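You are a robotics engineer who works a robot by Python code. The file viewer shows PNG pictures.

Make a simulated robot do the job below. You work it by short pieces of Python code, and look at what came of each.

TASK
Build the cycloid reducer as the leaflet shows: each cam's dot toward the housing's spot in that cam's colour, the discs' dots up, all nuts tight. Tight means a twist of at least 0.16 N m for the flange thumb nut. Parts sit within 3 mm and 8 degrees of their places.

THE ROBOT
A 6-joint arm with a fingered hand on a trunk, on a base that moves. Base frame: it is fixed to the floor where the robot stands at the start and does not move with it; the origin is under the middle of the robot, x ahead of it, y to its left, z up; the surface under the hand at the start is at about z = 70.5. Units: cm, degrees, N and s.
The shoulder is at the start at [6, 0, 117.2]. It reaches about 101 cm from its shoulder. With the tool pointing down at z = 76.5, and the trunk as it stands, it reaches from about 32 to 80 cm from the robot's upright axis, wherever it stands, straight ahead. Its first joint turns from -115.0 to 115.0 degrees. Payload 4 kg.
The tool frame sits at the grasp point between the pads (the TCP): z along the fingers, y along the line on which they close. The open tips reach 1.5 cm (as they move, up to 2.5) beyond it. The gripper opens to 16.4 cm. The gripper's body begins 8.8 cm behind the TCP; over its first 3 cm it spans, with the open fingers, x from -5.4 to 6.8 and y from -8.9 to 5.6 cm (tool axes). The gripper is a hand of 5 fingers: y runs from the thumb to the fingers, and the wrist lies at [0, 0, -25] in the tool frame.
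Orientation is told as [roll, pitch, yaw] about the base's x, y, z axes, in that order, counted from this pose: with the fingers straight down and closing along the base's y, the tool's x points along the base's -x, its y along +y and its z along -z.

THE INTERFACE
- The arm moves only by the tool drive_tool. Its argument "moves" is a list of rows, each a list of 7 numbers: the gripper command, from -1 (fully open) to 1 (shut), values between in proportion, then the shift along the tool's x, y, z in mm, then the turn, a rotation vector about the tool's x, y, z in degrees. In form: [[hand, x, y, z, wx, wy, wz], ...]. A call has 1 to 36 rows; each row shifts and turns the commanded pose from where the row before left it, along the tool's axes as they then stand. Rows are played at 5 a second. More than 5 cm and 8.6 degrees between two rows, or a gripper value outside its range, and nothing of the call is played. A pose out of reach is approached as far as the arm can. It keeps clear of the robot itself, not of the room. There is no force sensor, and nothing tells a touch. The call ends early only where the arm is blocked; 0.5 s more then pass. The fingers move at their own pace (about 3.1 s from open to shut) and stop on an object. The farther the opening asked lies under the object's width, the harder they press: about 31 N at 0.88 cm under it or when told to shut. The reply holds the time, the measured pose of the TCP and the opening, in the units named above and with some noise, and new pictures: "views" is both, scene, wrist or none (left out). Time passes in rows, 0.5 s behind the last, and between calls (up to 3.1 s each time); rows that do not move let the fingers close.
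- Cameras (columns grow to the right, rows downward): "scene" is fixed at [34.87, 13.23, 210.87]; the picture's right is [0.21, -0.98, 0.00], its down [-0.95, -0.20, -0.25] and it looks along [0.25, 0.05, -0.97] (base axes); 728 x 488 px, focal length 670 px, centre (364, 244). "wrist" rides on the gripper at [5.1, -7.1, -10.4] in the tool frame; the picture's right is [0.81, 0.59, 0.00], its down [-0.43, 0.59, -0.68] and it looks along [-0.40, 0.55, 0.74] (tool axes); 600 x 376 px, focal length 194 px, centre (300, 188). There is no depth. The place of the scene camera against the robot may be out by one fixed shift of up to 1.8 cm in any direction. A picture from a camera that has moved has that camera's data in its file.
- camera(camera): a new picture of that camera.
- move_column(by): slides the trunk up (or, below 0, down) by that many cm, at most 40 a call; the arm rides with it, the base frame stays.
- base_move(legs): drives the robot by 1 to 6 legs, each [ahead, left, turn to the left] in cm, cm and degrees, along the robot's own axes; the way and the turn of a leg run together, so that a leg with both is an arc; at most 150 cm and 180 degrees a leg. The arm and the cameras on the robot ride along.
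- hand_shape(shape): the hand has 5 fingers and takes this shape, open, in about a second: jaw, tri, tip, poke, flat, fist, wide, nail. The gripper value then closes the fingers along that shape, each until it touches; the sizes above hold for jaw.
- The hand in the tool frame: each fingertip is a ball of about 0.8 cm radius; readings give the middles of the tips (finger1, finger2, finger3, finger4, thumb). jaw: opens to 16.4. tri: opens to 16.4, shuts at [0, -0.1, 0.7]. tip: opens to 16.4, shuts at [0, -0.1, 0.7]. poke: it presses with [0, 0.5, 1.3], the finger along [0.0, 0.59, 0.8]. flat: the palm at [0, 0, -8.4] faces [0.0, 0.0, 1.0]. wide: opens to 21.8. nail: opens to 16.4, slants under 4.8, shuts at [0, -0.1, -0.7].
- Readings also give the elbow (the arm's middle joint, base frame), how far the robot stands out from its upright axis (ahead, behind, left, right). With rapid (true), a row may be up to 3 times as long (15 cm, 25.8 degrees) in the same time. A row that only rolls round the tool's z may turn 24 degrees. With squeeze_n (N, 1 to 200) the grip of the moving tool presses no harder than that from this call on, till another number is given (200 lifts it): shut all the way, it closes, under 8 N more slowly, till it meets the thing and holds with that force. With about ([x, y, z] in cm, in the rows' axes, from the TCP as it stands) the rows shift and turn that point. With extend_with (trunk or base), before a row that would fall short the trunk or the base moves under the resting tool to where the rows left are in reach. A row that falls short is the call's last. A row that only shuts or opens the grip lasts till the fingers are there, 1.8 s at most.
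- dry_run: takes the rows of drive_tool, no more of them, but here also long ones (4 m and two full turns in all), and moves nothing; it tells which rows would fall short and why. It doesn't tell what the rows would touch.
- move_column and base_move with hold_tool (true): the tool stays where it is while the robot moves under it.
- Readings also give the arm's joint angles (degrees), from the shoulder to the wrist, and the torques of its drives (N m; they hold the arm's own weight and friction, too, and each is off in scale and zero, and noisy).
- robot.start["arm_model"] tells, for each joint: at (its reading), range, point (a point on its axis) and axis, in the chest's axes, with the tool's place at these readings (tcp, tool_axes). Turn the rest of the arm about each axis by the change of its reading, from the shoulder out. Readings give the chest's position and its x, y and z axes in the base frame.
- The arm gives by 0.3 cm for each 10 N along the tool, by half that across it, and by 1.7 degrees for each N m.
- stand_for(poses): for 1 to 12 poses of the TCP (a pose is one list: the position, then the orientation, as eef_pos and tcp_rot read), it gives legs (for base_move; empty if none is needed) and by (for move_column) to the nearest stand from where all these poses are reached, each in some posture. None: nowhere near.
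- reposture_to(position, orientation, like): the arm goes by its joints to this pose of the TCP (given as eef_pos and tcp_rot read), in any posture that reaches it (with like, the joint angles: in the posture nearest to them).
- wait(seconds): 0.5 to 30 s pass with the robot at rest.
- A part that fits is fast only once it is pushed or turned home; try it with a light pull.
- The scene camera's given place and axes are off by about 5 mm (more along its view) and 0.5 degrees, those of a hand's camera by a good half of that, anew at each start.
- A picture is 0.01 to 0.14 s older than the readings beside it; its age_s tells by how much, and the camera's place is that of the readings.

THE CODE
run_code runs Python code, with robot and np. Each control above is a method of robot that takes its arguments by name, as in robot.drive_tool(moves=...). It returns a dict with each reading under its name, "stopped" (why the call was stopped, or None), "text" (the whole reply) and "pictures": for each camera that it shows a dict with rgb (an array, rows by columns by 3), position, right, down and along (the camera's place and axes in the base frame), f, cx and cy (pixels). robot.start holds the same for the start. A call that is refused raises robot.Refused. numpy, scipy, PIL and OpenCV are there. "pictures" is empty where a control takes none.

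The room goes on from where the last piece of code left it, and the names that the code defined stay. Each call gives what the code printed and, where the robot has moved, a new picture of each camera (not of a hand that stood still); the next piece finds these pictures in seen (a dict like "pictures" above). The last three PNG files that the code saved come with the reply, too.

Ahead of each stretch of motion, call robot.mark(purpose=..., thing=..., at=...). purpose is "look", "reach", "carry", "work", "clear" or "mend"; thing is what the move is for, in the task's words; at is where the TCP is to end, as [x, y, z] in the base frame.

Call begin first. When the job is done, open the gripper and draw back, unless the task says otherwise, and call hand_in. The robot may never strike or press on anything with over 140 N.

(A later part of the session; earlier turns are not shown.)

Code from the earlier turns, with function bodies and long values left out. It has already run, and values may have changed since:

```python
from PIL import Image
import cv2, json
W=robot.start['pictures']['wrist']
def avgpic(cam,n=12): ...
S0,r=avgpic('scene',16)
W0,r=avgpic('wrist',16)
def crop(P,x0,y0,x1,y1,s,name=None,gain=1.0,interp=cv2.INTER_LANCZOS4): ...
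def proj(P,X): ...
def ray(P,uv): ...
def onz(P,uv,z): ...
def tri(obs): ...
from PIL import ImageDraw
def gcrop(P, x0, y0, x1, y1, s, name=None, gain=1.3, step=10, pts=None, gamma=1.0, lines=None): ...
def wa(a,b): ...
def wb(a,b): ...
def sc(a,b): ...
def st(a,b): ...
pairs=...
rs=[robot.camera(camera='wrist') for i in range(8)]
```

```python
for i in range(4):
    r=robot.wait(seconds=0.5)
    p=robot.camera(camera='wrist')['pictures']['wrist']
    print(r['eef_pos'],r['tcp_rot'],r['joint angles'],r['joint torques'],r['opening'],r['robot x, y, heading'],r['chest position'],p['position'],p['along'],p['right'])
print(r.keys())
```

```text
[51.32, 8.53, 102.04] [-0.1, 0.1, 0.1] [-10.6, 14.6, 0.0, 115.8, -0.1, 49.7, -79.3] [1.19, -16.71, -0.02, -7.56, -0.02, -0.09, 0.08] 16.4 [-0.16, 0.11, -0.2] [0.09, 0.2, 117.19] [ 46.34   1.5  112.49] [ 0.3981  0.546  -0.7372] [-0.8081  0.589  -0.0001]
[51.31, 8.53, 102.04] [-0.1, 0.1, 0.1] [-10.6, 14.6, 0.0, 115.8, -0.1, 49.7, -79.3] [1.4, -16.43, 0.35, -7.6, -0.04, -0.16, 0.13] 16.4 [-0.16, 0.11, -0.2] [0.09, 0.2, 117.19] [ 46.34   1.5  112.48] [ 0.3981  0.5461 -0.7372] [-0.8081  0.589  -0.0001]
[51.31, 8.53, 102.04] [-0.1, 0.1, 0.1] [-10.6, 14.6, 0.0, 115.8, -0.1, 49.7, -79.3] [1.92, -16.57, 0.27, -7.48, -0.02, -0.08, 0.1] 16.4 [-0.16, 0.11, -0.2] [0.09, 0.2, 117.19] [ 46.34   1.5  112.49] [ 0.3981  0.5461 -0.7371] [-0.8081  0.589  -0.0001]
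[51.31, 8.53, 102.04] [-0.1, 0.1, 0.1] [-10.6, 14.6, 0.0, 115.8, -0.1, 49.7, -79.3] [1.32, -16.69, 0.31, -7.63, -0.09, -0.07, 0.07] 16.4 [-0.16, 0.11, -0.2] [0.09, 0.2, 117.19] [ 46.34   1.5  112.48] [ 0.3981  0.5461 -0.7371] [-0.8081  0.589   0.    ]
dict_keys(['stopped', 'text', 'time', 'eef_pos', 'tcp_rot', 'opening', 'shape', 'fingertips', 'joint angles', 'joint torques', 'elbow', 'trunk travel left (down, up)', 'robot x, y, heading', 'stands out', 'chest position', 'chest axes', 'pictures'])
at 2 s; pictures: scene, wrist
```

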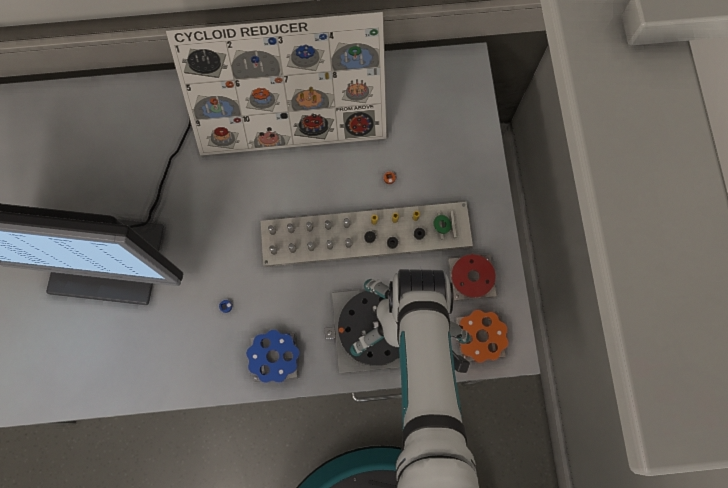

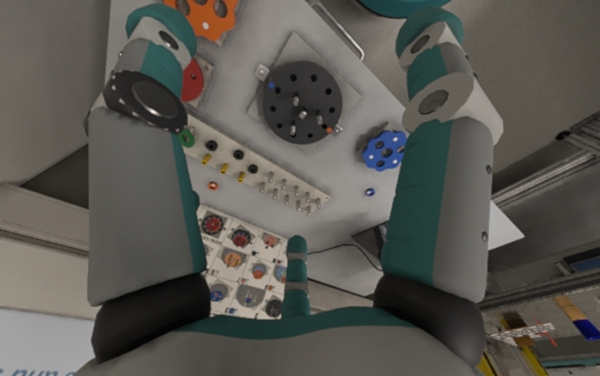

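```python
from scipy.optimize import least_squares
from scipy.spatial.transform import Rotation as Rot
np.set_printoptions(precision=2,suppress=True,linewidth=160)
W1,_=avgpic('wrist',16)
def blob(P,uv,r=4,kind='dark',it=4):
    im=P['rgbf'] if 'rgbf' in P else P['rgb'].astype(float)
    u,v=uv
    for _ in range(it):
        x0,y0=max(int(u-r-2),0),max(int(v-r-2),0)
        c=im[y0:int(v+r+3),x0:int(u+r+3)]
        yy,xx=np.mgrid[y0:y0+c.shape[0],x0:x0+c.shape[1]]+.5
        if kind=='dark': g=-c.mean(2)
        elif kind=='white': g=c.min(2)
        elif kind=='blue': g=c[...,2]-c[...,0]
        elif kind=='orange': g=c[...,0]-c[...,2]
        d=np.hypot(xx-u,yy-v); m=d<=r; ring=(d>r-.8)&(d<=r+.7)
        bg=np.median(g[ring]); pk=g[m].max()
        w=np.clip((g-bg)/(pk-bg)-.25,0,.5)*m
        u,v=(w*xx).sum()/w.sum(),(w*yy).sum()/w.sum()
    return np.array([u,v])
def adj(P,dp,dr):
    Q=dict(P); R=Rot.from_rotvec(np.radians(dr)).as_matrix()
    Q['position']=P['position']+dp
    for k in('right','down','along'): Q[k]=R@P[k]
    return Q
wh=[wa(675,850),wa(560,922),None,wa(314,842),wa(263,710),wa(301,560),wa(426,461),wa(588,464),wa(706,569),wa(734,720)]
sh=[sc(966,347),sc(992,227),sc(1083,148),None,None,None,sc(1242,510),sc(1120,522),None,None]
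whb=[None if h is None else blob(W1,h,4.2) for h in wh]
shb=[None if h is None else blob(S0,h,4) for h in sh]
sh[6],sh[7]=sh[6],sh[7]
keys=[k for k in pairs if k not in('h0','h1','h-2','h-3')]
def res(x,show=False):
    Sx=adj(S0,x[0:3],x[3:6]); Wx=adj(W1,x[6:9],x[9:12])
    cx,cy,cz,Rr,a0=x[12:17]
    r=[x[0:3]/1.1,x[3:6]/.5,x[6:9]/.3,x[9:12]/.3,[(cz-70.5)/.5]]
    for i in range(10):
        a=np.radians(a0-36*i); X=[cx+Rr*np.cos(a),cy+Rr*np.sin(a),cz]
        if whb[i] is not None: r.append((proj(Wx,X)-whb[i])/.2); 
        if shb[i] is not None: r.append((proj(Sx,X)-shb[i])/.2)
        if show: print(i,None if whb[i] is None else proj(Wx,X)-whb[i],None if shb[i] is None else proj(Sx,X)-shb[i])
    for k in keys:
        s,w=pairs[k]; X,e=tri([(Sx,s),(Wx,w)])
        r+= [(proj(Sx,X)-s)/.6,(proj(Wx,X)-w)/.6]
        if show: print(k,X,e)
    return np.concatenate(r)
x0=np.zeros(17); x0[12:]=[54.5,14.5,70.5,6.2,107]
o=least_squares(res,x0,loss='soft_l1'); print(o.x,o.cost); res(o.x,True)
Sc=adj(S0,o.x[0:3],o.x[3:6]); Wc=adj(W1,o.x[6:9],o.x[9:12])
```

```text
[ -0.14  -0.11   1.66  -0.46  -0.14  -0.19   0.01   0.01  -0.43   0.04   0.8    0.06  53.9   13.55  73.2    5.83 106.36] 219.68824420744025
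0 [-0.12  0.07] [-0.58  0.09]
1 [-0.17 -0.01] [-0.21  0.39]
2 None [-0.16  0.68]
3 [-0.06 -0.01] None
4 [-0.05 -0.12] None
5 [ 0.02 -0.25] None
6 [ 0.23 -0.04] [ 11.91 -10.69]
7 [0.07 0.15] [16.35 -1.06]
8 [0.04 0.07] None
9 [-0.05  0.06] None
ospot [51.86 20.35 73.26] [array([0.02, 0.08]), array([-0.07,  0.04])]
shaft top [54.14 13.59 76.  ] [array([0.01, 0.06]), array([-0.07,  0.03])]
stud1 [57.11 14.51 77.98] [array([-0.26,  0.46]), array([-0.56,  0.18])]
stud2 [51.78 15.63 78.14] [array([-0.04,  0.26]), array([-0.27,  0.17])]
clamp screw [50.95 22.73 70.88] [array([-0.08,  0.57]), array([-0.46,  0.33])]
plate c1 [59.68 24.2  70.5 ] [array([ 0.18, -0.25]), array([ 0.23, -0.08])]
plate c2 [43.28 19.   71.3 ] [array([0.05, 0.17]), array([-0.14,  0.15])]
bdot1 [47.2  31.9  73.48] [array([ 0.07, -0.26]), array([ 0.19, -0.14])]
bdot2 [43.02 36.48 73.61] [array([ 0.06, -0.5 ]), array([ 0.36, -0.28])]
bdot3 [41.11 30.57 73.64] [array([ 0.01, -0.5 ]), array([ 0.37, -0.35])]
bcam dot [52.54 45.04 70.94] [array([ 0.15, -0.4 ]), array([ 0.27, -0.14])]
ocam dot [87.66 16.88 69.89] [array([ 0.37, -0.1 ]), array([0.29, 0.06])]
sl1 [77.29 18.56 73.5 ] [array([ 0.06, -0.  ]), array([0.02, 0.01])]
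sl2 [78.64 14.11 73.54] [array([-0.01,  0.03]), array([-0.04, -0.  ])]
sl3 [80.09  9.72 73.37] [array([0.04, 0.01]), array([0.  , 0.01])]
nut1 [73.23 18.72 71.99] [array([-0.2 ,  0.17]), array([-0.26,  0.  ])]
nut2 [73.   13.64 71.96] [array([-0.09,  0.07]), array([-0.13, -0.01])]
nut3 [76.29  8.26 71.78] [array([ 0.15, -0.02]), array([0.12, 0.05])]
spacer [79.56  3.66 71.44] [array([0.15, 0.  ]), array([0.12, 0.06])]
tray c [62.41 39.89 71.29] [array([ 0.32, -0.55]), array([ 0.42, -0.15])]
tray screw [63.32 39.45 71.4 ] [array([ 0.3 , -0.47]), array([ 0.36, -0.13])]
pin [70.44 22.88 74.24] [array([-0.15,  0.17]), array([-0.22,  0.03])]
pin2 [65.6  38.11 74.52] [array([ 0.05, -0.02]), array([ 0.01, -0.  ])]
odot [59.5  -6.13 70.19] [array([0.14, 0.07]), array([0.1, 0.2])]
fl hole [67.27 -2.84 70.91] [array([0.08, 0.01]), array([0.06, 0.05])]
at 2 s; pictures: none, as the robot has not moved
```

```python
sh=[sc(966,347),sc(992,227),sc(1083,148),None,None,None,None,sc(1242,510),sc(1120,522),None]
shb=[None if h is None else blob(S0,h,4) for h in sh]
o=least_squares(res,x0,loss='soft_l1'); print(o.x,o.cost); res(o.x,True)
Sc=adj(S0,o.x[0:3],o.x[3:6]); Wc=adj(W1,o.x[6:9],o.x[9:12])
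for z in (69,70.5):
  for n,uv in dict(e0=(0,427),e1=(540,374),far=(487,43),handle=(354,400),leafL=(200,155),leafR=(386,138),monfoot=(148,304),cab=(566,488),cab2=(511,124)).items(): print(z,n,onz(Sc,uv,z))
for z in (72,76,80,85): print('mon bottom',onz(Sc,(180,284),z),onz(Sc,(183,275),z))
for z in (100,105,110,115): print('mon top',onz(Sc,(122,238),z),onz(Sc,(126,226),z))
for z in (0,20,30): print('base',onz(Sc,(380,446),z))
```

```text
[  0.01  -0.12   1.78  -0.29  -0.17  -0.79  -0.     0.01  -0.43   0.03   0.18   0.17  54.34  13.64  73.01   5.88 106.8 ] 11.259290053442106
0 [0.03 0.02] [-0.08 -0.06]
1 [-0.02 -0.05] [0.02 0.08]
2 None [-0.06  0.07]
3 [0.03 0.02] None
4 [-0.06 -0.03] None
5 [-0.11 -0.15] None
6 [ 0.04 -0.  ] None
7 [-0.07  0.11] [-0.03 -0.04]
8 [ 0.04 -0.  ] [ 0.05 -0.08]
9 [ 0.06 -0.01] None
ospot [52.27 20.6  72.82] [array([ 0.06, -0.08]), array([ 0.07, -0.05])]
shaft top [54.52 13.76 75.66] [array([ 0.17, -0.28]), array([ 0.3 , -0.14])]
stud1 [57.46 14.64 77.85] [array([-0.09,  0.19]), array([-0.23,  0.07])]
stud2 [52.15 15.84 77.7 ] [array([0.02, 0.06]), array([-0.07,  0.03])]
clamp screw [51.39 23.02 70.38] [array([-0.06,  0.45]), array([-0.37,  0.25])]
plate c1 [60.11 24.36 70.43] [array([ 0.27, -0.41]), array([ 0.38, -0.13])]
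plate c2 [43.63 19.36 70.41] [array([0.06, 0.21]), array([-0.17,  0.18])]
bdot1 [47.63 32.25 73.06] [array([0.03, 0.03]), array([-0.03,  0.02])]
bdot2 [43.43 36.88 73.14] [array([0.03, 0.03]), array([-0.03,  0.02])]
bdot3 [41.48 30.97 73.06] [array([ 0.03, -0.07]), array([ 0.04, -0.05])]
bcam dot [53.05 45.36 70.72] [array([0.  , 0.12]), array([-0.09,  0.05])]
ocam dot [87.63 16.75 70.81] [array([ 0.19, -0.04]), array([0.14, 0.04])]
sl1 [77.44 18.49 74.11] [array([ 0.05, -0.  ]), array([0.02, 0.01])]
sl2 [78.69 14.04 74.27] [array([-0.01,  0.03]), array([-0.05, -0.  ])]
sl3 [80.04  9.67 74.23] [array([-0.  ,  0.02]), array([-0.04, -0.  ])]
nut1 [73.44 18.69 72.51] [array([-0.1,  0.1]), array([-0.15,  0.  ])]
nut2 [73.12 13.6  72.62] [array([ 0.08, -0.02]), array([0.05, 0.01])]
nut3 [76.25  8.24 72.69] [array([ 0.24, -0.04]), array([0.21, 0.08])]
spacer [79.37  3.67 72.53] [array([0.09, 0.01]), array([0.06, 0.03])]
tray c [62.9  40.06 71.31] [array([ 0.18, -0.27]), array([ 0.2 , -0.07])]
tray screw [63.81 39.6  71.44] [array([ 0.15, -0.2 ]), array([ 0.15, -0.05])]
pin [70.74 22.88 74.58] [array([-0.12,  0.14]), array([-0.18,  0.02])]
pin2 [66.05 38.23 74.63] [array([-0.13,  0.27]), array([-0.23,  0.07])]
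odot [59.03 -5.58 73.19] [array([0.14, 0.06]), array([0.1 , 0.19])]
fl hole [66.98 -2.63 72.53] [array([0.21, 0.03]), array([0.19, 0.18])]
69 e0 [19.44 85.72 69.  ]
69 e1 [ 51.9  -22.21  69.  ]
69 far [127.47   0.46  69.  ]
69 handle [38.99 15.24 69.  ]
69 leafL [85.78 60.79 69.  ]
69 leafR [98.35 19.72 69.  ]
69 monfoot [50.12 62.93 69.  ]
69 cab [ 30.35 -30.31  69.  ]
69 cab2 [107.57  -8.19  69.  ]
70.5 e0 [19.6  84.96 70.5 ]
70.5 e1 [ 51.72 -21.84  70.5 ]
70.5 far [126.5    0.59  70.5 ]
70.5 handle [38.95 15.22 70.5 ]
70.5 leafL [85.25 60.29 70.5 ]
70.5 leafR [97.69 19.65 70.5 ]
70.5 monfoot [49.96 62.41 70.5 ]
70.5 cab [ 30.4  -29.85  70.5 ]
70.5 cab2 [106.81  -7.96  70.5 ]
mon bottom [55.3 56.4 72. ] [57.32 56.29 72.  ]
mon bottom [54.71 55.17 76.  ] [56.68 55.06 76.  ]
mon bottom [54.13 53.94 80.  ] [56.04 53.83 80.  ]
mon bottom [53.41 52.4  85.  ] [55.24 52.3  85.  ]
mon top [ 57.13  59.81 100.  ] [ 59.36  59.75 100.  ]
mon top [ 56.15  57.74 105.  ] [ 58.28  57.68 105.  ]
mon top [ 55.16  55.66 110.  ] [ 57.19  55.61 110.  ]
mon top [ 54.17  53.59 115.  ] [ 56.1   53.54 115.  ]
base [29.16  5.81  0.  ]
base [29.7  6.5 20. ]
base [29.97  6.84 30.  ]
at 2 s; pictures: none, as the robot has not moved
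```

```python
poses=[[87.6,16.75,71,0,0,30],[87.6,16.75,80,0,0,30],[53,45.4,71,0,0,0],[44.5,33.3,73,0,0,0],[55,-7.5,73,0,0,0],[79.4,3.7,72,0,0,0],[70,39.5,74,0,0,0],[70,39.5,84,0,0,0],[49,12,75,0,0,0],[49,12,86,0,0,0],[68.5,-4,73,0,0,0],[54,14,86,0,0,-70]]
r=robot.stand_for(poses=poses); print(r)
print(onz(Sc,(455,293),72.5), onz(Sc,(473.6,276),72.5), onz(Sc,(482.5,336),73),onz(Sc,(273,356),73))
for z in (120,130,140): print(onz(Sc,(541,0),z),onz(Sc,(633,470),z))
print(onz(Sc,(566,488),0),onz(Sc,(511,124),0))
gcrop(S0,290,370,560,488,5,'a.png',2,step=20)
gcrop(S0,440,240,530,380,8,'b.png',1.4,step=10);
```

```text
{'stopped': None, 'text': 'legs: [[30.0, 22.5, 0.0]]\nby: 20.0', 'legs': [[30.0, 22.5, 0.0]], 'by': 20.0, 'pictures': {}}
[64.78 -1.44 72.5 ] [69.2  -4.75 72.5 ] [56.82 -8.47 73.  ] [44.28 33.32 73.  ]
[103.89  -2.31 120.  ] [ 35.9  -23.28 120.  ]
[ 96.44  -0.64 130.  ] [ 35.79 -19.35 130.  ]
[ 88.99   1.02 140.  ] [ 35.68 -15.42 140.  ]
[ 28.18 -51.16   0.  ] [142.48 -18.42   0.  ]
at 2 s; pictures: scene, wrist, a.png, b.png
```

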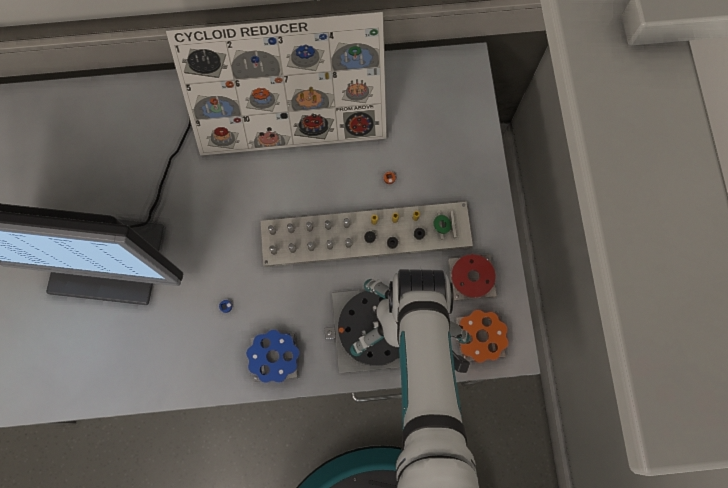

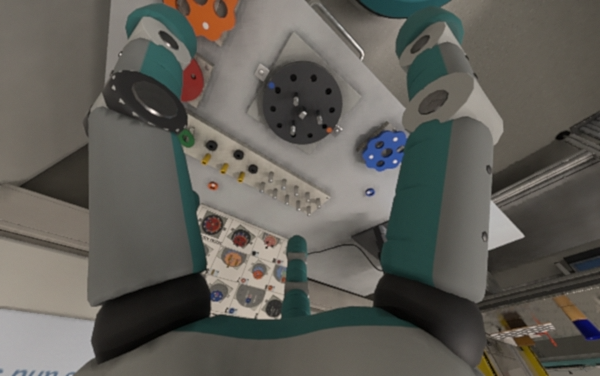

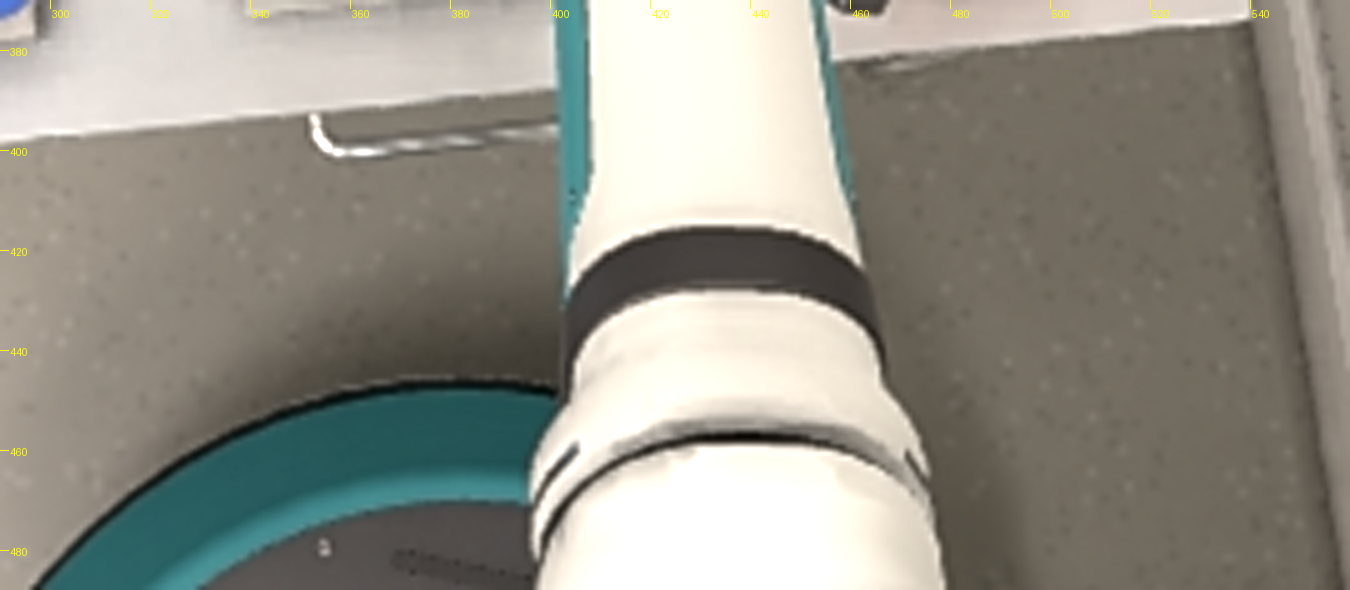

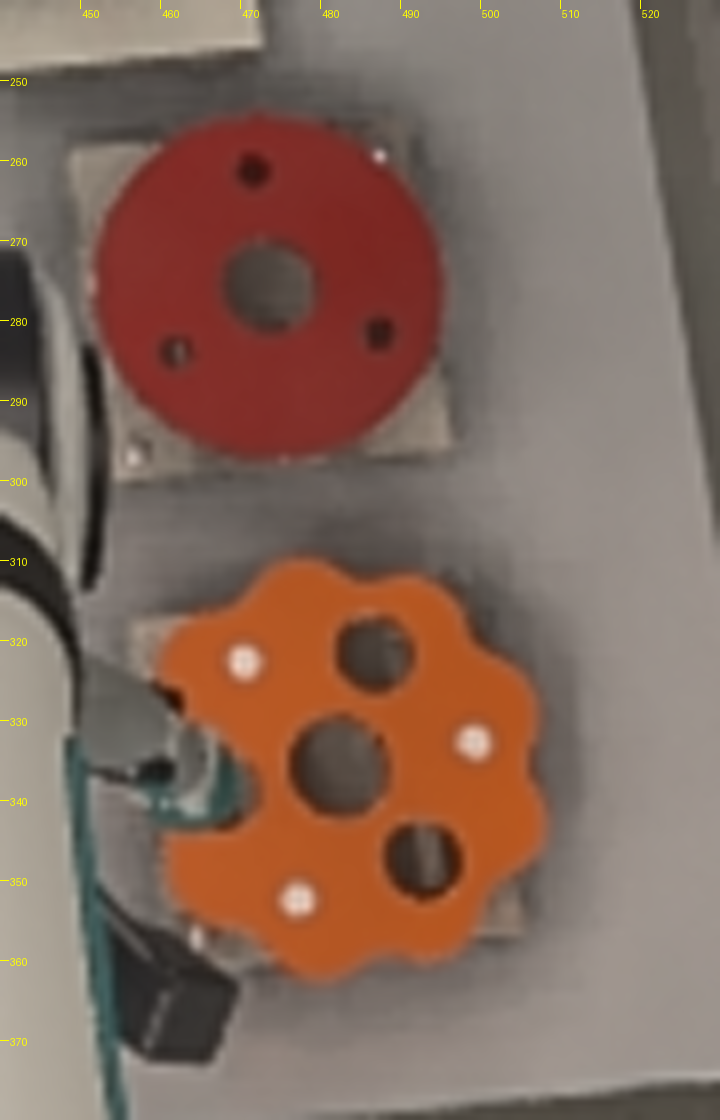

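```python
AM=robot.start['arm_model']
def Rtool(rpy):
    return Rot.from_euler('xyz',rpy,degrees=True).as_matrix()@np.diag([-1.,1,-1])
def fk(q):
    R=np.eye(3);p=np.zeros(3)
    for i in range(7):
        ax=np.array(AM['axis'][i]); 
        if not ax.any(): continue
        ax=ax/np.linalg.norm(ax); pt=np.array(AM['point'][i])
        Ri=Rot.from_rotvec(ax*np.radians(q[i]-AM['at'][i])).as_matrix()
        p=p+R@(pt-Ri@pt); R=R@Ri
    return p+R@np.array(AM['tcp']), R@np.array(AM['tool_axes']).T
def ik(pos,rpy,chest,q0=None):
    lo=np.array([r[0] for r in AM['range']])-1e-6; hi=np.array([r[1] for r in AM['range']])+1e-6
    q0=np.array(AM['at']) if q0 is None else q0
    Rt=Rtool(rpy)
    def f(q):
        p,R=fk(q); return np.r_[p+chest-pos, 30*Rot.from_matrix(R@Rt.T).as_rotvec()]
    o=least_squares(f,q0,bounds=(lo,hi)); return o.x,np.linalg.norm(o.fun)
for ch in ([10,3,117.2],[10,3,111],[10,3,108]):
    print(ch)
    for p in [[87.6,16.75,69.8,0,0,30],[87.6,16.75,80,0,0,30],[53,45.4,70,0,0,0],[44.5,33.3,73,0,0,0],[57,-8.5,73,0,0,0],[48.5,12,75,0,0,0],[48.5,12,86,0,0,60],[54,14,86,0,0,-70]]:
        print(p,*ik(np.array(p[:3]),p[3:],np.array(ch)))
```

```text
[10, 3, 117.2]
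[87.6, 16.75, 69.8, 0, 0, 30] [ -10.94   96.78    0.     19.52   -0.05   63.29 -109.03] 0.397750587996695
[87.6, 16.75, 80, 0, 0, 30] [ -10.95   79.14    0.     38.29   -0.05   62.65 -109.02] 2.5737818815788974e-05
[53, 45.4, 70, 0, 0, 0] [-48.89  65.15   0.    86.23   0.01  28.71 -41.12] 8.974414582613278e-06
[44.5, 33.3, 73, 0, 0, 0] [-46.75  50.43   0.   117.76   0.01  11.9  -43.24] 4.5449193256800565e-06
[57, -8.5, 73, 0, 0, 0] [  15.48   50.84    0.    116.21   -0.38   12.99 -105.1 ] 2.1299905803089806e-05
[48.5, 12, 75, 0, 0, 0] [-15.62  43.77   0.   132.31  -0.7    4.   -73.67] 6.787999985285516e-05
[48.5, 12, 86, 0, 0, 60] [ -15.63   23.24    0.    138.47   -0.15   18.37 -134.21] 1.4417196008863208e-05
[54, 14, 86, 0, 0, -70] [-16.27  28.17   0.   128.43  -0.11  23.48  -3.61] 1.682455905986003e-06
[10, 3, 111]
[87.6, 16.75, 69.8, 0, 0, 30] [ -10.94   85.14    0.     32.71   -0.06   62.21 -109.02] 0.006200884367040842
[87.6, 16.75, 80, 0, 0, 30] [ -10.95   71.85    0.     42.96   -0.05   65.26 -109.02] 1.966053843048633e-05
[53, 45.4, 70, 0, 0, 0] [-48.88  56.82   0.    91.08   0.01  32.19 -41.12] 8.26958879622191e-06
[44.5, 33.3, 73, 0, 0, 0] [-46.75  40.54   0.   121.95   0.01  17.6  -43.24] 3.2554065575341315e-06
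[57, -8.5, 73, 0, 0, 0] [  15.47   41.11    0.    120.36   -0.26   18.58 -105.21] 9.37051218411597e-06
[48.5, 12, 75, 0, 0, 0] [-15.63  32.18   0.   136.45  -0.24  11.45 -74.12] 1.5331435174257425e-05
[48.5, 12, 86, 0, 0, 60] [ -15.64   12.23    0.    139.44   -0.1    28.41 -134.26] 1.0210970870114557e-05
[54, 14, 86, 0, 0, -70] [-16.28  18.76   0.   129.3   -0.08  32.02  -3.64] 6.766038216389789e-07
[10, 3, 108]
[87.6, 16.75, 69.8, 0, 0, 30] [ -10.95   80.52    0.     37.13   -0.06   62.42 -109.02] 0.00030210666843647475
[87.6, 16.75, 80, 0, 0, 30] [ -10.95   68.95    0.     44.     -0.05   67.13 -109.02] 3.5916902945742366e-05
[53, 45.4, 70, 0, 0, 0] [-48.88  52.98   0.    92.84   0.01  34.27 -41.12] 8.274464208023813e-06
[44.5, 33.3, 73, 0, 0, 0] [-46.75  35.83   0.   123.42   0.01  20.84 -43.24] 2.2958344993612286e-06
[57, -8.5, 73, 0, 0, 0] [  15.46   36.48    0.    121.82   -0.23   21.75 -105.24] 6.845706352029839e-06
[48.5, 12, 75, 0, 0, 0] [-15.63  26.57   0.   137.84  -0.18  15.67 -74.19] 1.2884332243336144e-05
[48.5, 12, 86, 0, 0, 60] [ -15.64    7.31    0.    139.23   -0.08   33.54 -134.28] 4.450301122616775e-06
[54, 14, 86, 0, 0, -70] [-16.28  14.56   0.   129.1   -0.07  36.42  -3.65] 3.282848444255445e-06
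at 2 s; pictures: none, as the robot has not moved
```

```python
import pickle
VIEWS=[]
def snap(tag,r,n=10,scene=False):
    Wv,_=avgpic('wrist',n)
    v=dict(tag=tag,W=Wv,r={k:x for k,x in r.items() if k not in('pictures','text')})
    if scene: v['S'],_=avgpic('scene',4)
    VIEWS.append(v); return v
def show(r):
    print('t',r['time'],'pos',r['eef_pos'],'rot',r['tcp_rot'],'open',r['opening'],'stop',r['stopped'],'tq',r['joint torques'])
robot.mark(purpose='reach',thing='blue cam (take the stand that reaches all parts)',at=[61.3,11.5,93])
r=robot.base_move(legs=[[10,3,0]]); print(r['text'])
v=snap('after base',r,scene=True)
r=robot.move_column(by=-9); print(r['text'])
v=snap('after column',r,scene=True)
gcrop(v['W'],180,0,420,260,4,'a.png',1.3,step=20);
```

```text
time: 3.7
eef_pos: [61.15, 11.66, 101.98]
tcp_rot: [-0.1, 0.2, 0.2]
opening: 16.4
shape: jaw
fingertips: [[8.48, -2.79, 0.71], [5.34, 7.36, 0.72], [-5.24, 7.28, 0.67], [-8.56, -2.76, 0.73], [0.03, -9.04, 0.76]]
joint angles: [-10.6, 14.6, 0.0, 115.9, -0.1, 49.7, -79.3]
joint torques: [2.07, -16.72, 0.11, -7.82, 0.07, -0.17, -0.01]
elbow: [28.27, 5.74, 150.4]
trunk travel left (down, up): [-70.0, 29.0]
robot x, y, heading: [9.7, 2.72, -0.0]
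stands out: [60.9, 32.6, 30.8, 30.8]
chest position: [10.04, 3.23, 117.26]
chest axes: [[1.0, 0.0018, -0.0015], [-0.0018, 1.0, -0.0012], [0.0015, 0.0013, 1.0]]
time: 5.4
eef_pos: [61.12, 11.79, 92.97]
tcp_rot: [-0.1, 0.1, 0.2]
opening: 16.4
shape: jaw
fingertips: [[8.48, -2.79, 0.71], [5.34, 7.36, 0.72], [-5.24, 7.28, 0.67], [-8.56, -2.76, 0.73], [0.03, -9.04, 0.76]]
joint angles: [-10.6, 14.6, 0.0, 115.8, -0.1, 49.7, -79.3]
joint torques: [1.13, -16.31, -0.02, -8.09, -0.1, -0.12, 0.13]
elbow: [28.52, 5.24, 141.61]
trunk travel left (down, up): [-61.0, 38.0]
robot x, y, heading: [9.7, 2.72, -0.0]
stands out: [60.9, 32.6, 30.8, 30.8]
chest position: [10.0, 3.14, 108.1]
chest axes: [[1.0, 0.0018, -0.0011], [-0.0018, 1.0, -0.0011], [0.0011, 0.0011, 1.0]]
at 5 s; pictures: scene, wrist, a.png
```

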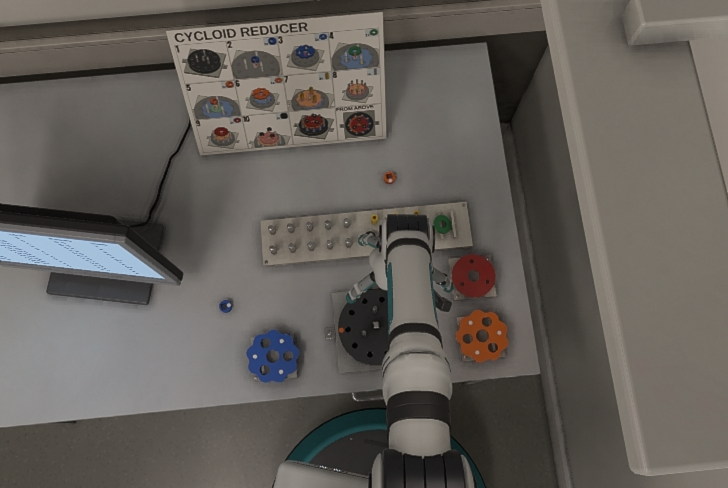

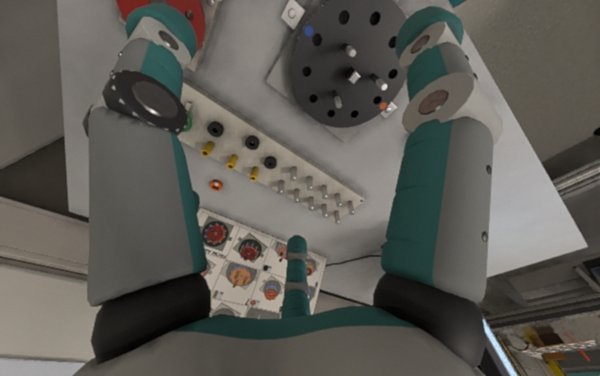

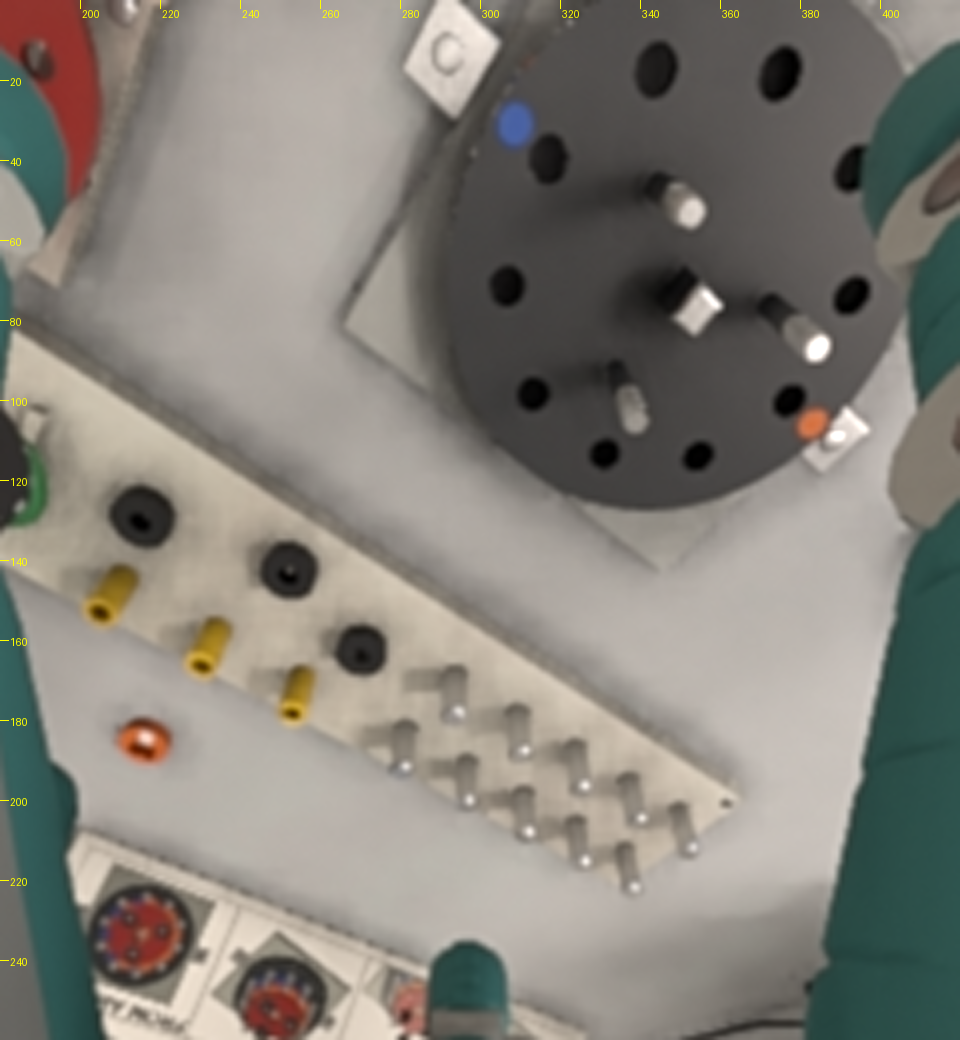

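```python
from scipy.ndimage import map_coordinates, gaussian_filter
from scipy.spatial import ConvexHull
def samp(im,uv):
    uv=np.asarray(uv)
    return np.stack([map_coordinates(im[...,c],[uv[...,1]-.5,uv[...,0]-.5],order=1,mode='nearest') for c in range(im.shape[2])],-1)
def circ(c,r,n=48,a0=0,a1=360):
    a=np.radians(np.linspace(a0,a1,n,endpoint=(a1-a0)!=360))
    return np.asarray(c,float)+r*np.stack([np.cos(a),np.sin(a),0*a],1)
def ellc(P,X,r,kind='dark',pad=1.35,it=3):
    # centroid of a flat round spot of radius r near X: returns pixel of centre
    im=P['rgbf']; X=np.array(X,float); g=np.linspace(-pad*r,pad*r,41); xx,yy=np.meshgrid(g,g); d=np.hypot(xx,yy)
    for _ in range(it):
        c=samp(im,proj(P,X+np.stack([xx,yy,0*xx],-1)))
        f={'dark':-c.mean(-1),'white':c.min(-1),'blue':c[...,2]-c[...,0],'orange':c[...,0]-c[...,2]}[kind]
        m=d<=pad*r; bg=np.median(f[m&(d>pad*r*.9)]); pk=np.percentile(f[m],85)
        w=np.clip((f-bg)/(pk-bg+1e-9)-.3,0,.4)*m/.4
        X=X+np.array([(w*xx).sum(),(w*yy).sum(),0])/(w.sum()+1e-9)
    area=w.sum()*(g[1]-g[0])**2
    return proj(P,X),np.sqrt(area/np.pi),abs(pk-bg),X
H=o.x[12:17].copy()
def holes(H): 
    a=np.radians(H[4]-36*np.arange(10)); return np.stack([H[0]+H[3]*np.cos(a),H[1]+H[3]*np.sin(a),H[2]+0*a],1)
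Is=[]
for v in VIEWS:
    P=adj(v['W'],o.x[6:9],o.x[9:12]); out=[ellc(P,X,.55,pad=1.6,it=5) for X in holes(H)]
    print(v['tag'],v['W']['position'],v['r']['eef_pos']); 
    for i,q in enumerate(out): print(i,q[0],round(q[1],2),round(q[2]),q[3]-holes(H)[i])
gcrop(VIEWS[1]['W'],200,170,235,200,24,'a.png',1.3)
gcrop(VIEWS[0]['W'],180,0,440,260,4,'b.png',1.3,step=20);
```

```text
after base [ 56.16   4.72 112.45] [61.15, 11.66, 101.98]
0 [362.57  83.17] 0.56 55 [-0.22  0.14  0.  ]
1 [344.57  95.08] 0.56 43 [-0.24  0.14  0.  ]
2 [325.48  94.57] 0.56 43 [-0.24  0.14  0.  ]
3 [310.7   81.56] 0.55 42 [-0.25  0.12  0.  ]
4 [305.39  59.03] 0.56 41 [-0.24  0.15  0.  ]
5 [313.28  33.47] 0.6 35 [-0.2   0.16  0.  ]
6 [333.89  15.7 ] 0.6 40 [-0.23  0.14  0.  ]
7 [357.87  16.42] 0.6 39 [-0.24  0.13  0.  ]
8 [373.17  35.  ] 0.59 51 [-0.23  0.13  0.  ]
9 [374.03  60.88] 0.57 62 [-0.23  0.12  0.  ]
after column [ 56.13   4.72 103.38] [61.12, 11.79, 92.97]
0 [377.37 100.28] 0.56 60 [-0.19  0.16  0.  ]
1 [354.57 114.15] 0.56 53 [-0.19  0.16  0.  ]
2 [331.25 113.54] 0.56 48 [-0.19  0.15  0.  ]
3 [313.44  98.57] 0.58 42 [-0.2   0.16  0.  ]
4 [306.96  71.69] 0.59 42 [-0.19  0.17  0.  ]
5 [317.41  40.13] 0.6 39 [-0.17  0.19  0.  ]
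6 [344.14  17.64] 0.61 43 [-0.17  0.16  0.  ]
7 [375.13  18.65] 0.59 63 [-0.17  0.15  0.  ]
8 [393.85  42.37] 0.58 61 [-0.19  0.17  0.  ]
9 [392.92  74.09] 0.58 68 [-0.17  0.15  0.  ]
at 5 s; pictures: a.png, b.png
```

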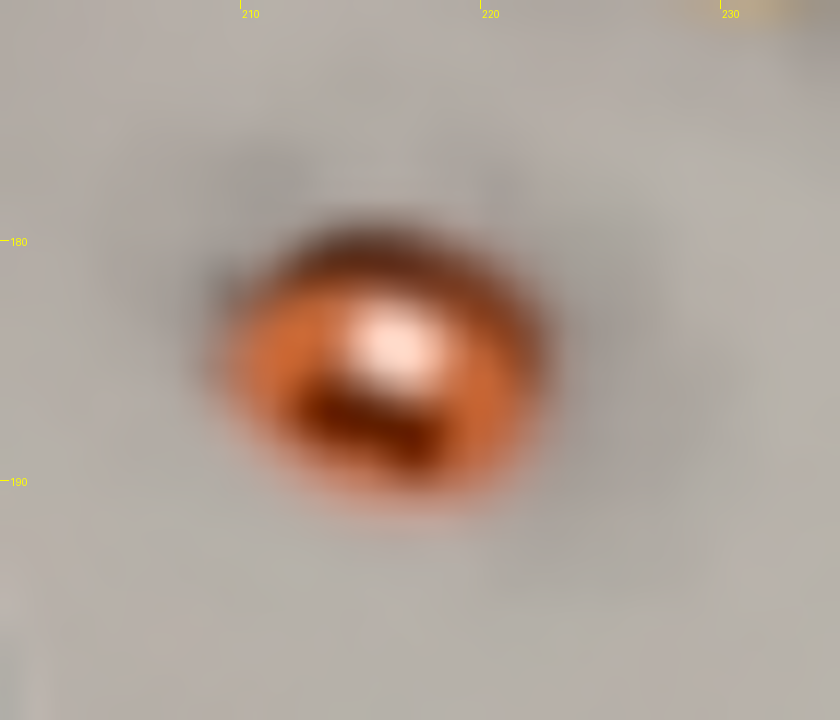

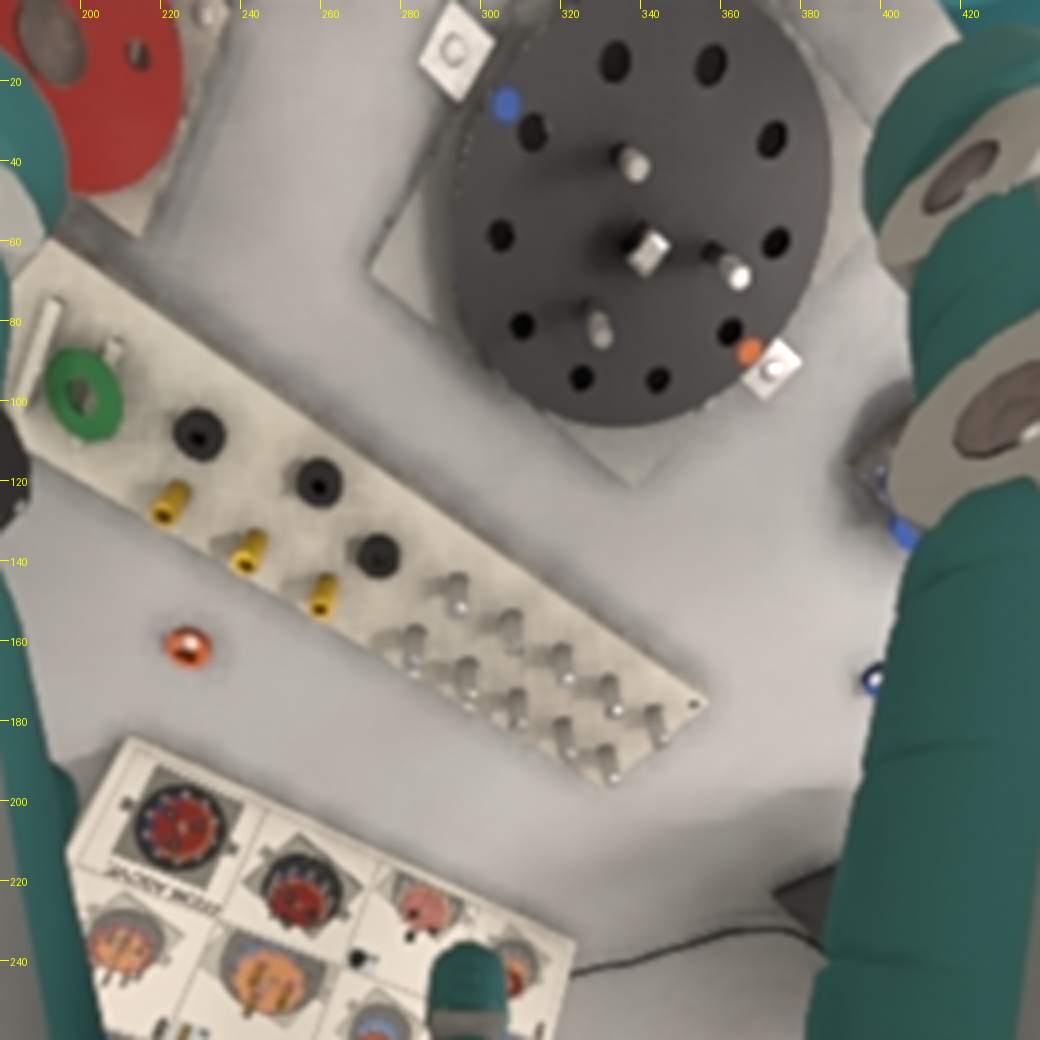

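```python
CMD=dict(p=np.array([61.12,11.74,92.98]),R=Rtool([0,0,0.15]),g=-1.0)
LOG=[]
def yaw_of(R): return Rot.from_matrix(R@np.diag([-1.,1,-1])).as_euler('xyz',degrees=True)
def rows_from(poses):
    p,R=CMD['p'].copy(),CMD['R'].copy(); rows=[]
    for (q,Q,g) in poses:
        d=R.T@(q-p)*10; w=np.degrees(Rot.from_matrix(R.T@Q).as_rotvec())
        rows.append([float(np.clip(g,-1,1))]+[float(x) for x in d]+[float(x) for x in w]); p,R=q,Q
    return rows
def play(poses,quiet=False,**kw):
    r=None
    for i in range(0,len(poses),36):
        ch=poses[i:i+36]
        r=robot.drive_tool(moves=rows_from(ch),**kw)
        CMD['p'],CMD['R'],CMD['g']=ch[-1][0].copy(),ch[-1][1].copy(),ch[-1][2]
        LOG.append(dict(cmd=CMD['p'].copy(),rot=yaw_of(CMD['R']),r={k:x for k,x in r.items() if k not in('pictures','text')}))
        if r['stopped']: print('STOPPED',r['stopped'],r['text']); break
    if not quiet: print('t',r['time'],'cmd',CMD['p'],yaw_of(CMD['R']),'err',np.array(r['eef_pos'])-CMD['p'],'rot',r['tcp_rot'],'open',r['opening'],'tq',r['joint torques'],'chz',r['chest position'][2])
    return r
def path(wps,g=None,v=3.2,w=7.5,blend=2.5,gstart=0.0):
    """wps: list of (x,y,z,yaw). Rounded polyline with eased timing. v cm/row, w deg/row at most."""
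    y0=CMD.get('yaw',yaw_of(CMD['R'])[2])
    pts=np.array([np.r_[CMD['p'],y0]]+[np.array(x,float) for x in wps])
    dense=[pts[0]]
    for i in range(1,len(pts)-1):
        a,b,c=pts[i-1],pts[i],pts[i+1]
        la,lc=np.linalg.norm((b-a)[:3])+1e-9,np.linalg.norm((c-b)[:3])+1e-9
        s,e=b+(a-b)*min(blend/la,.5),b+(c-b)*min(blend/lc,.5)
        for t in np.linspace(0,1,12): dense.append((1-t)**2*s+2*t*(1-t)*b+t*t*e)
    dense.append(pts[-1]); dense=np.array(dense)
    dd=np.diff(dense,axis=0); L=np.r_[0,np.cumsum(np.maximum(np.linalg.norm(dd[:,:3],axis=1)/v,np.abs(dd[:,3])/w)+1e-9)]
    T=L[-1]; ramp=min(2.0,np.sqrt(2*T)) if T>0 else 1
    # trapezoid: accel 0.5 per row^2
    tot=T+2 if T>=2 else 2*np.sqrt(2*T)
    n=max(int(np.ceil(tot)),1); ts=np.linspace(0,tot,n+1)[1:]
    def s(t):
        if T>=2:
            return .25*t*t if t<2 else (T-.25*(tot-t)**2 if t>tot-2 else 1+(t-2))
        return .25*t*t if t<tot/2 else T-.25*(tot-t)**2
    g=CMD['g'] if g is None else g; out=[]
    for k,t in enumerate(ts):
        x=np.array([np.interp(s(t),L,dense[:,j]) for j in range(4)])
        out.append((x[:3],Rtool([TILT[0],TILT[1],0])@np.diag([-1.,1,-1])@Rtool([0,0,x[3]]),g if (k+1)/n>gstart else CMD['g']))
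    return out,pts[-1][3]
TILT=[0,0]
def go(wps,g=None,hold=0,pk={},**kw):
    ps,y=path(wps,g,**pk)
    ps+= [ps[-1]]*hold
    r=play(ps,**kw); CMD['yaw']=y
    return r
def gop(o): return 1-2*o/16.4
def snap(tag,r,n=10,scene=False):
    Wv,_=avgpic('wrist',n)
    v=dict(tag=tag,W=Wv,r={k:x for k,x in r.items() if k not in('pictures','text')},cp=CMD['p'].copy(),cR=CMD['R'].copy())
    if scene: v['S'],_=avgpic('scene',4)
    VIEWS.append(v); return v
robot.mark(purpose='reach',thing='blue cam',at=[53,45.4,71.4])
r=robot.hand_shape(shape='tri'); print(r['fingertips'],r['opening'])
r=go([(55,27,87,40)],g=gop(5.0),hold=1); print(r['fingertips'])
v=snap('to bcam 1',r,scene=True)
gcrop(v['W'],0,0,600,376,2.5,'a.png',1.2,step=50);
```

```text
[[10.78, -3.51, -0.68], [5.34, 7.36, 0.72], [-5.24, 7.28, 0.67], [-10.75, -3.48, -0.66], [0.03, -9.04, 0.76]] 16.4
t 9.2 cmd [55. 27. 87.] [ 0.  0. 40.] err [-0.15 -0.29  0.14] rot [0.1, 0.3, 39.7] open 4.96 tq [1.58, -17.66, 0.55, -7.3, -0.03, 0.01, 0.1] chz 108.08
[[11.29, -3.66, -1.14], [1.92, 2.57, 0.71], [-1.95, 2.64, 0.7], [-11.29, -3.63, -1.15], [0.03, -3.31, 0.68]]
at 9 s; pictures: scene, wrist, a.png
```

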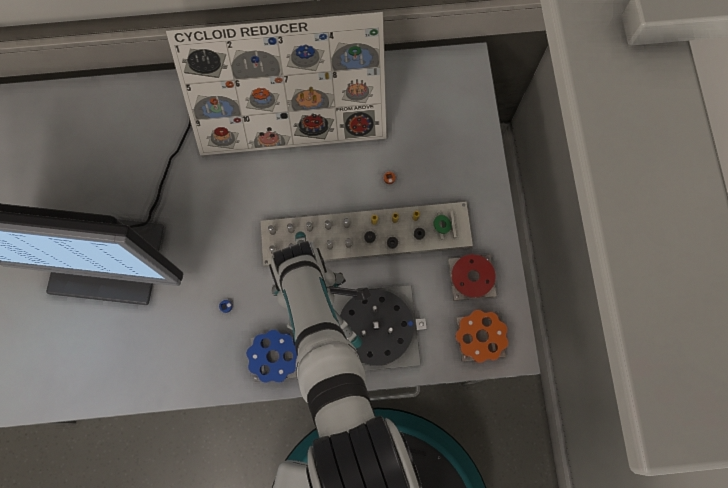

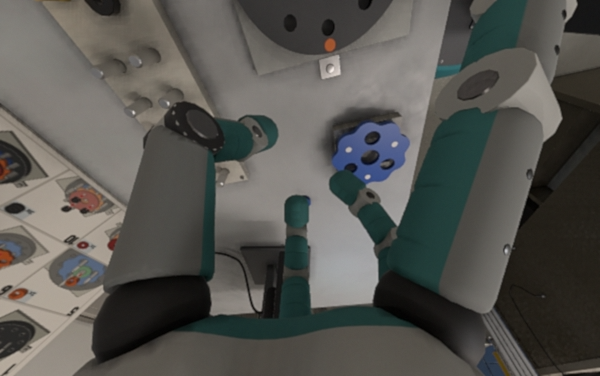

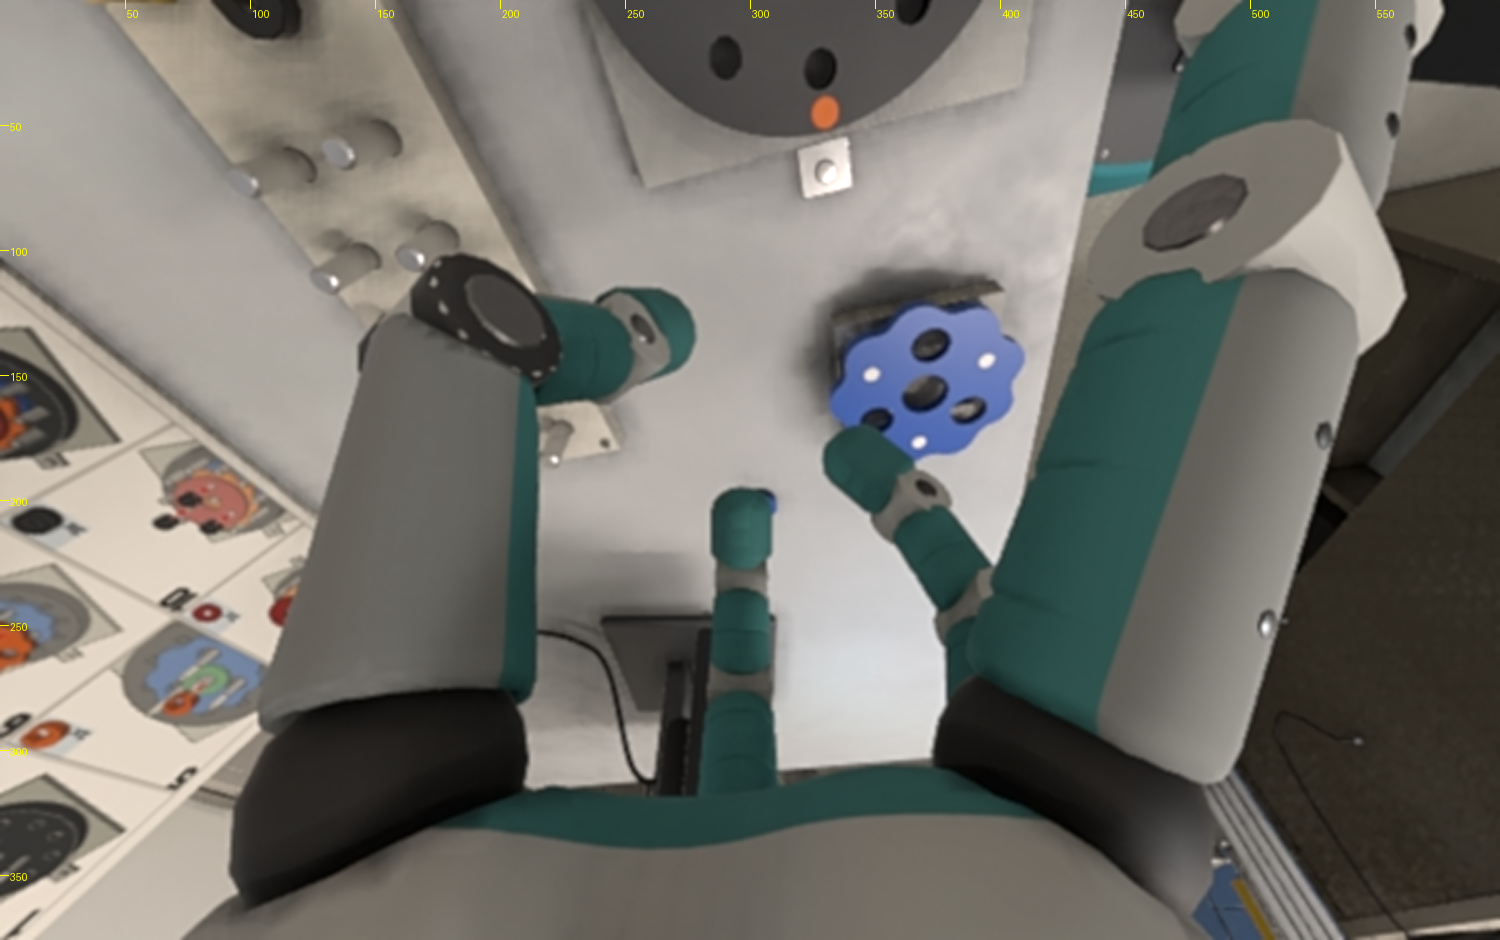

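```python
Wv=adj(v['W'],[0,0,-.3],[0,0,0])
print('monitor corner',tri([(Sc,(180,284)),(Wv,(284,252))]), tri([(Sc,(183,275)),(Wv,(279,252))]))
Sx=dict(Sc)
def cen_blue(P,uv,r):
    return blob(P,uv,r,'blue')
d=blob(S0,sc(132,176),3,'white'); print(d)
im=S0['rgbf']; g=(im[...,2]-im[...,0])[295:318,214:238]; m=(g>15)|((im.min(2)[295:318,214:238]>150))
ys,xs=np.nonzero(m); hull=cv2.convexHull(np.stack([xs,ys],1).astype(np.float32)); (cx,cy),rr=cv2.minEnclosingCircle(hull)
c=onz(Sc,(cx+214.5,cy+295.5),70.7); dd=onz(Sc,d,70.8); print(c,dd,np.degrees(np.arctan2(*(dd-c)[[1,0]])),rr)
r=go([(53.0,44.5,77,67)],hold=1)
v=snap('bcam hover',r,scene=True)
gcrop(v['W'],220,80,400,260,6,'a.png',1.2,step=10);
```

```text
monitor corner (array([55.54, 55.17, 76.35]), [array([ 0.65, -4.19]), array([ 4.17, -0.67])]) (array([57.01, 54.91, 76.62]), [array([ 0.37, -2.01]), array([ 2.04, -0.31])])
[228.91 305.13]
[52.69 46.   70.7 ] [53.07 45.33 70.8 ] -60.69951656024676 6.5461859703063965
t 11.5 cmd [53.  44.5 77. ] [ 0.  0. 67.] err [-0.16 -0.16 -0.02] rot [-0.2, 0.4, 67.0] open 4.96 tq [1.64, -24.62, -0.11, -6.6, 0.12, -0.15, 0.07] chz 108.2
at 11 s; pictures: scene, wrist, a.png
```

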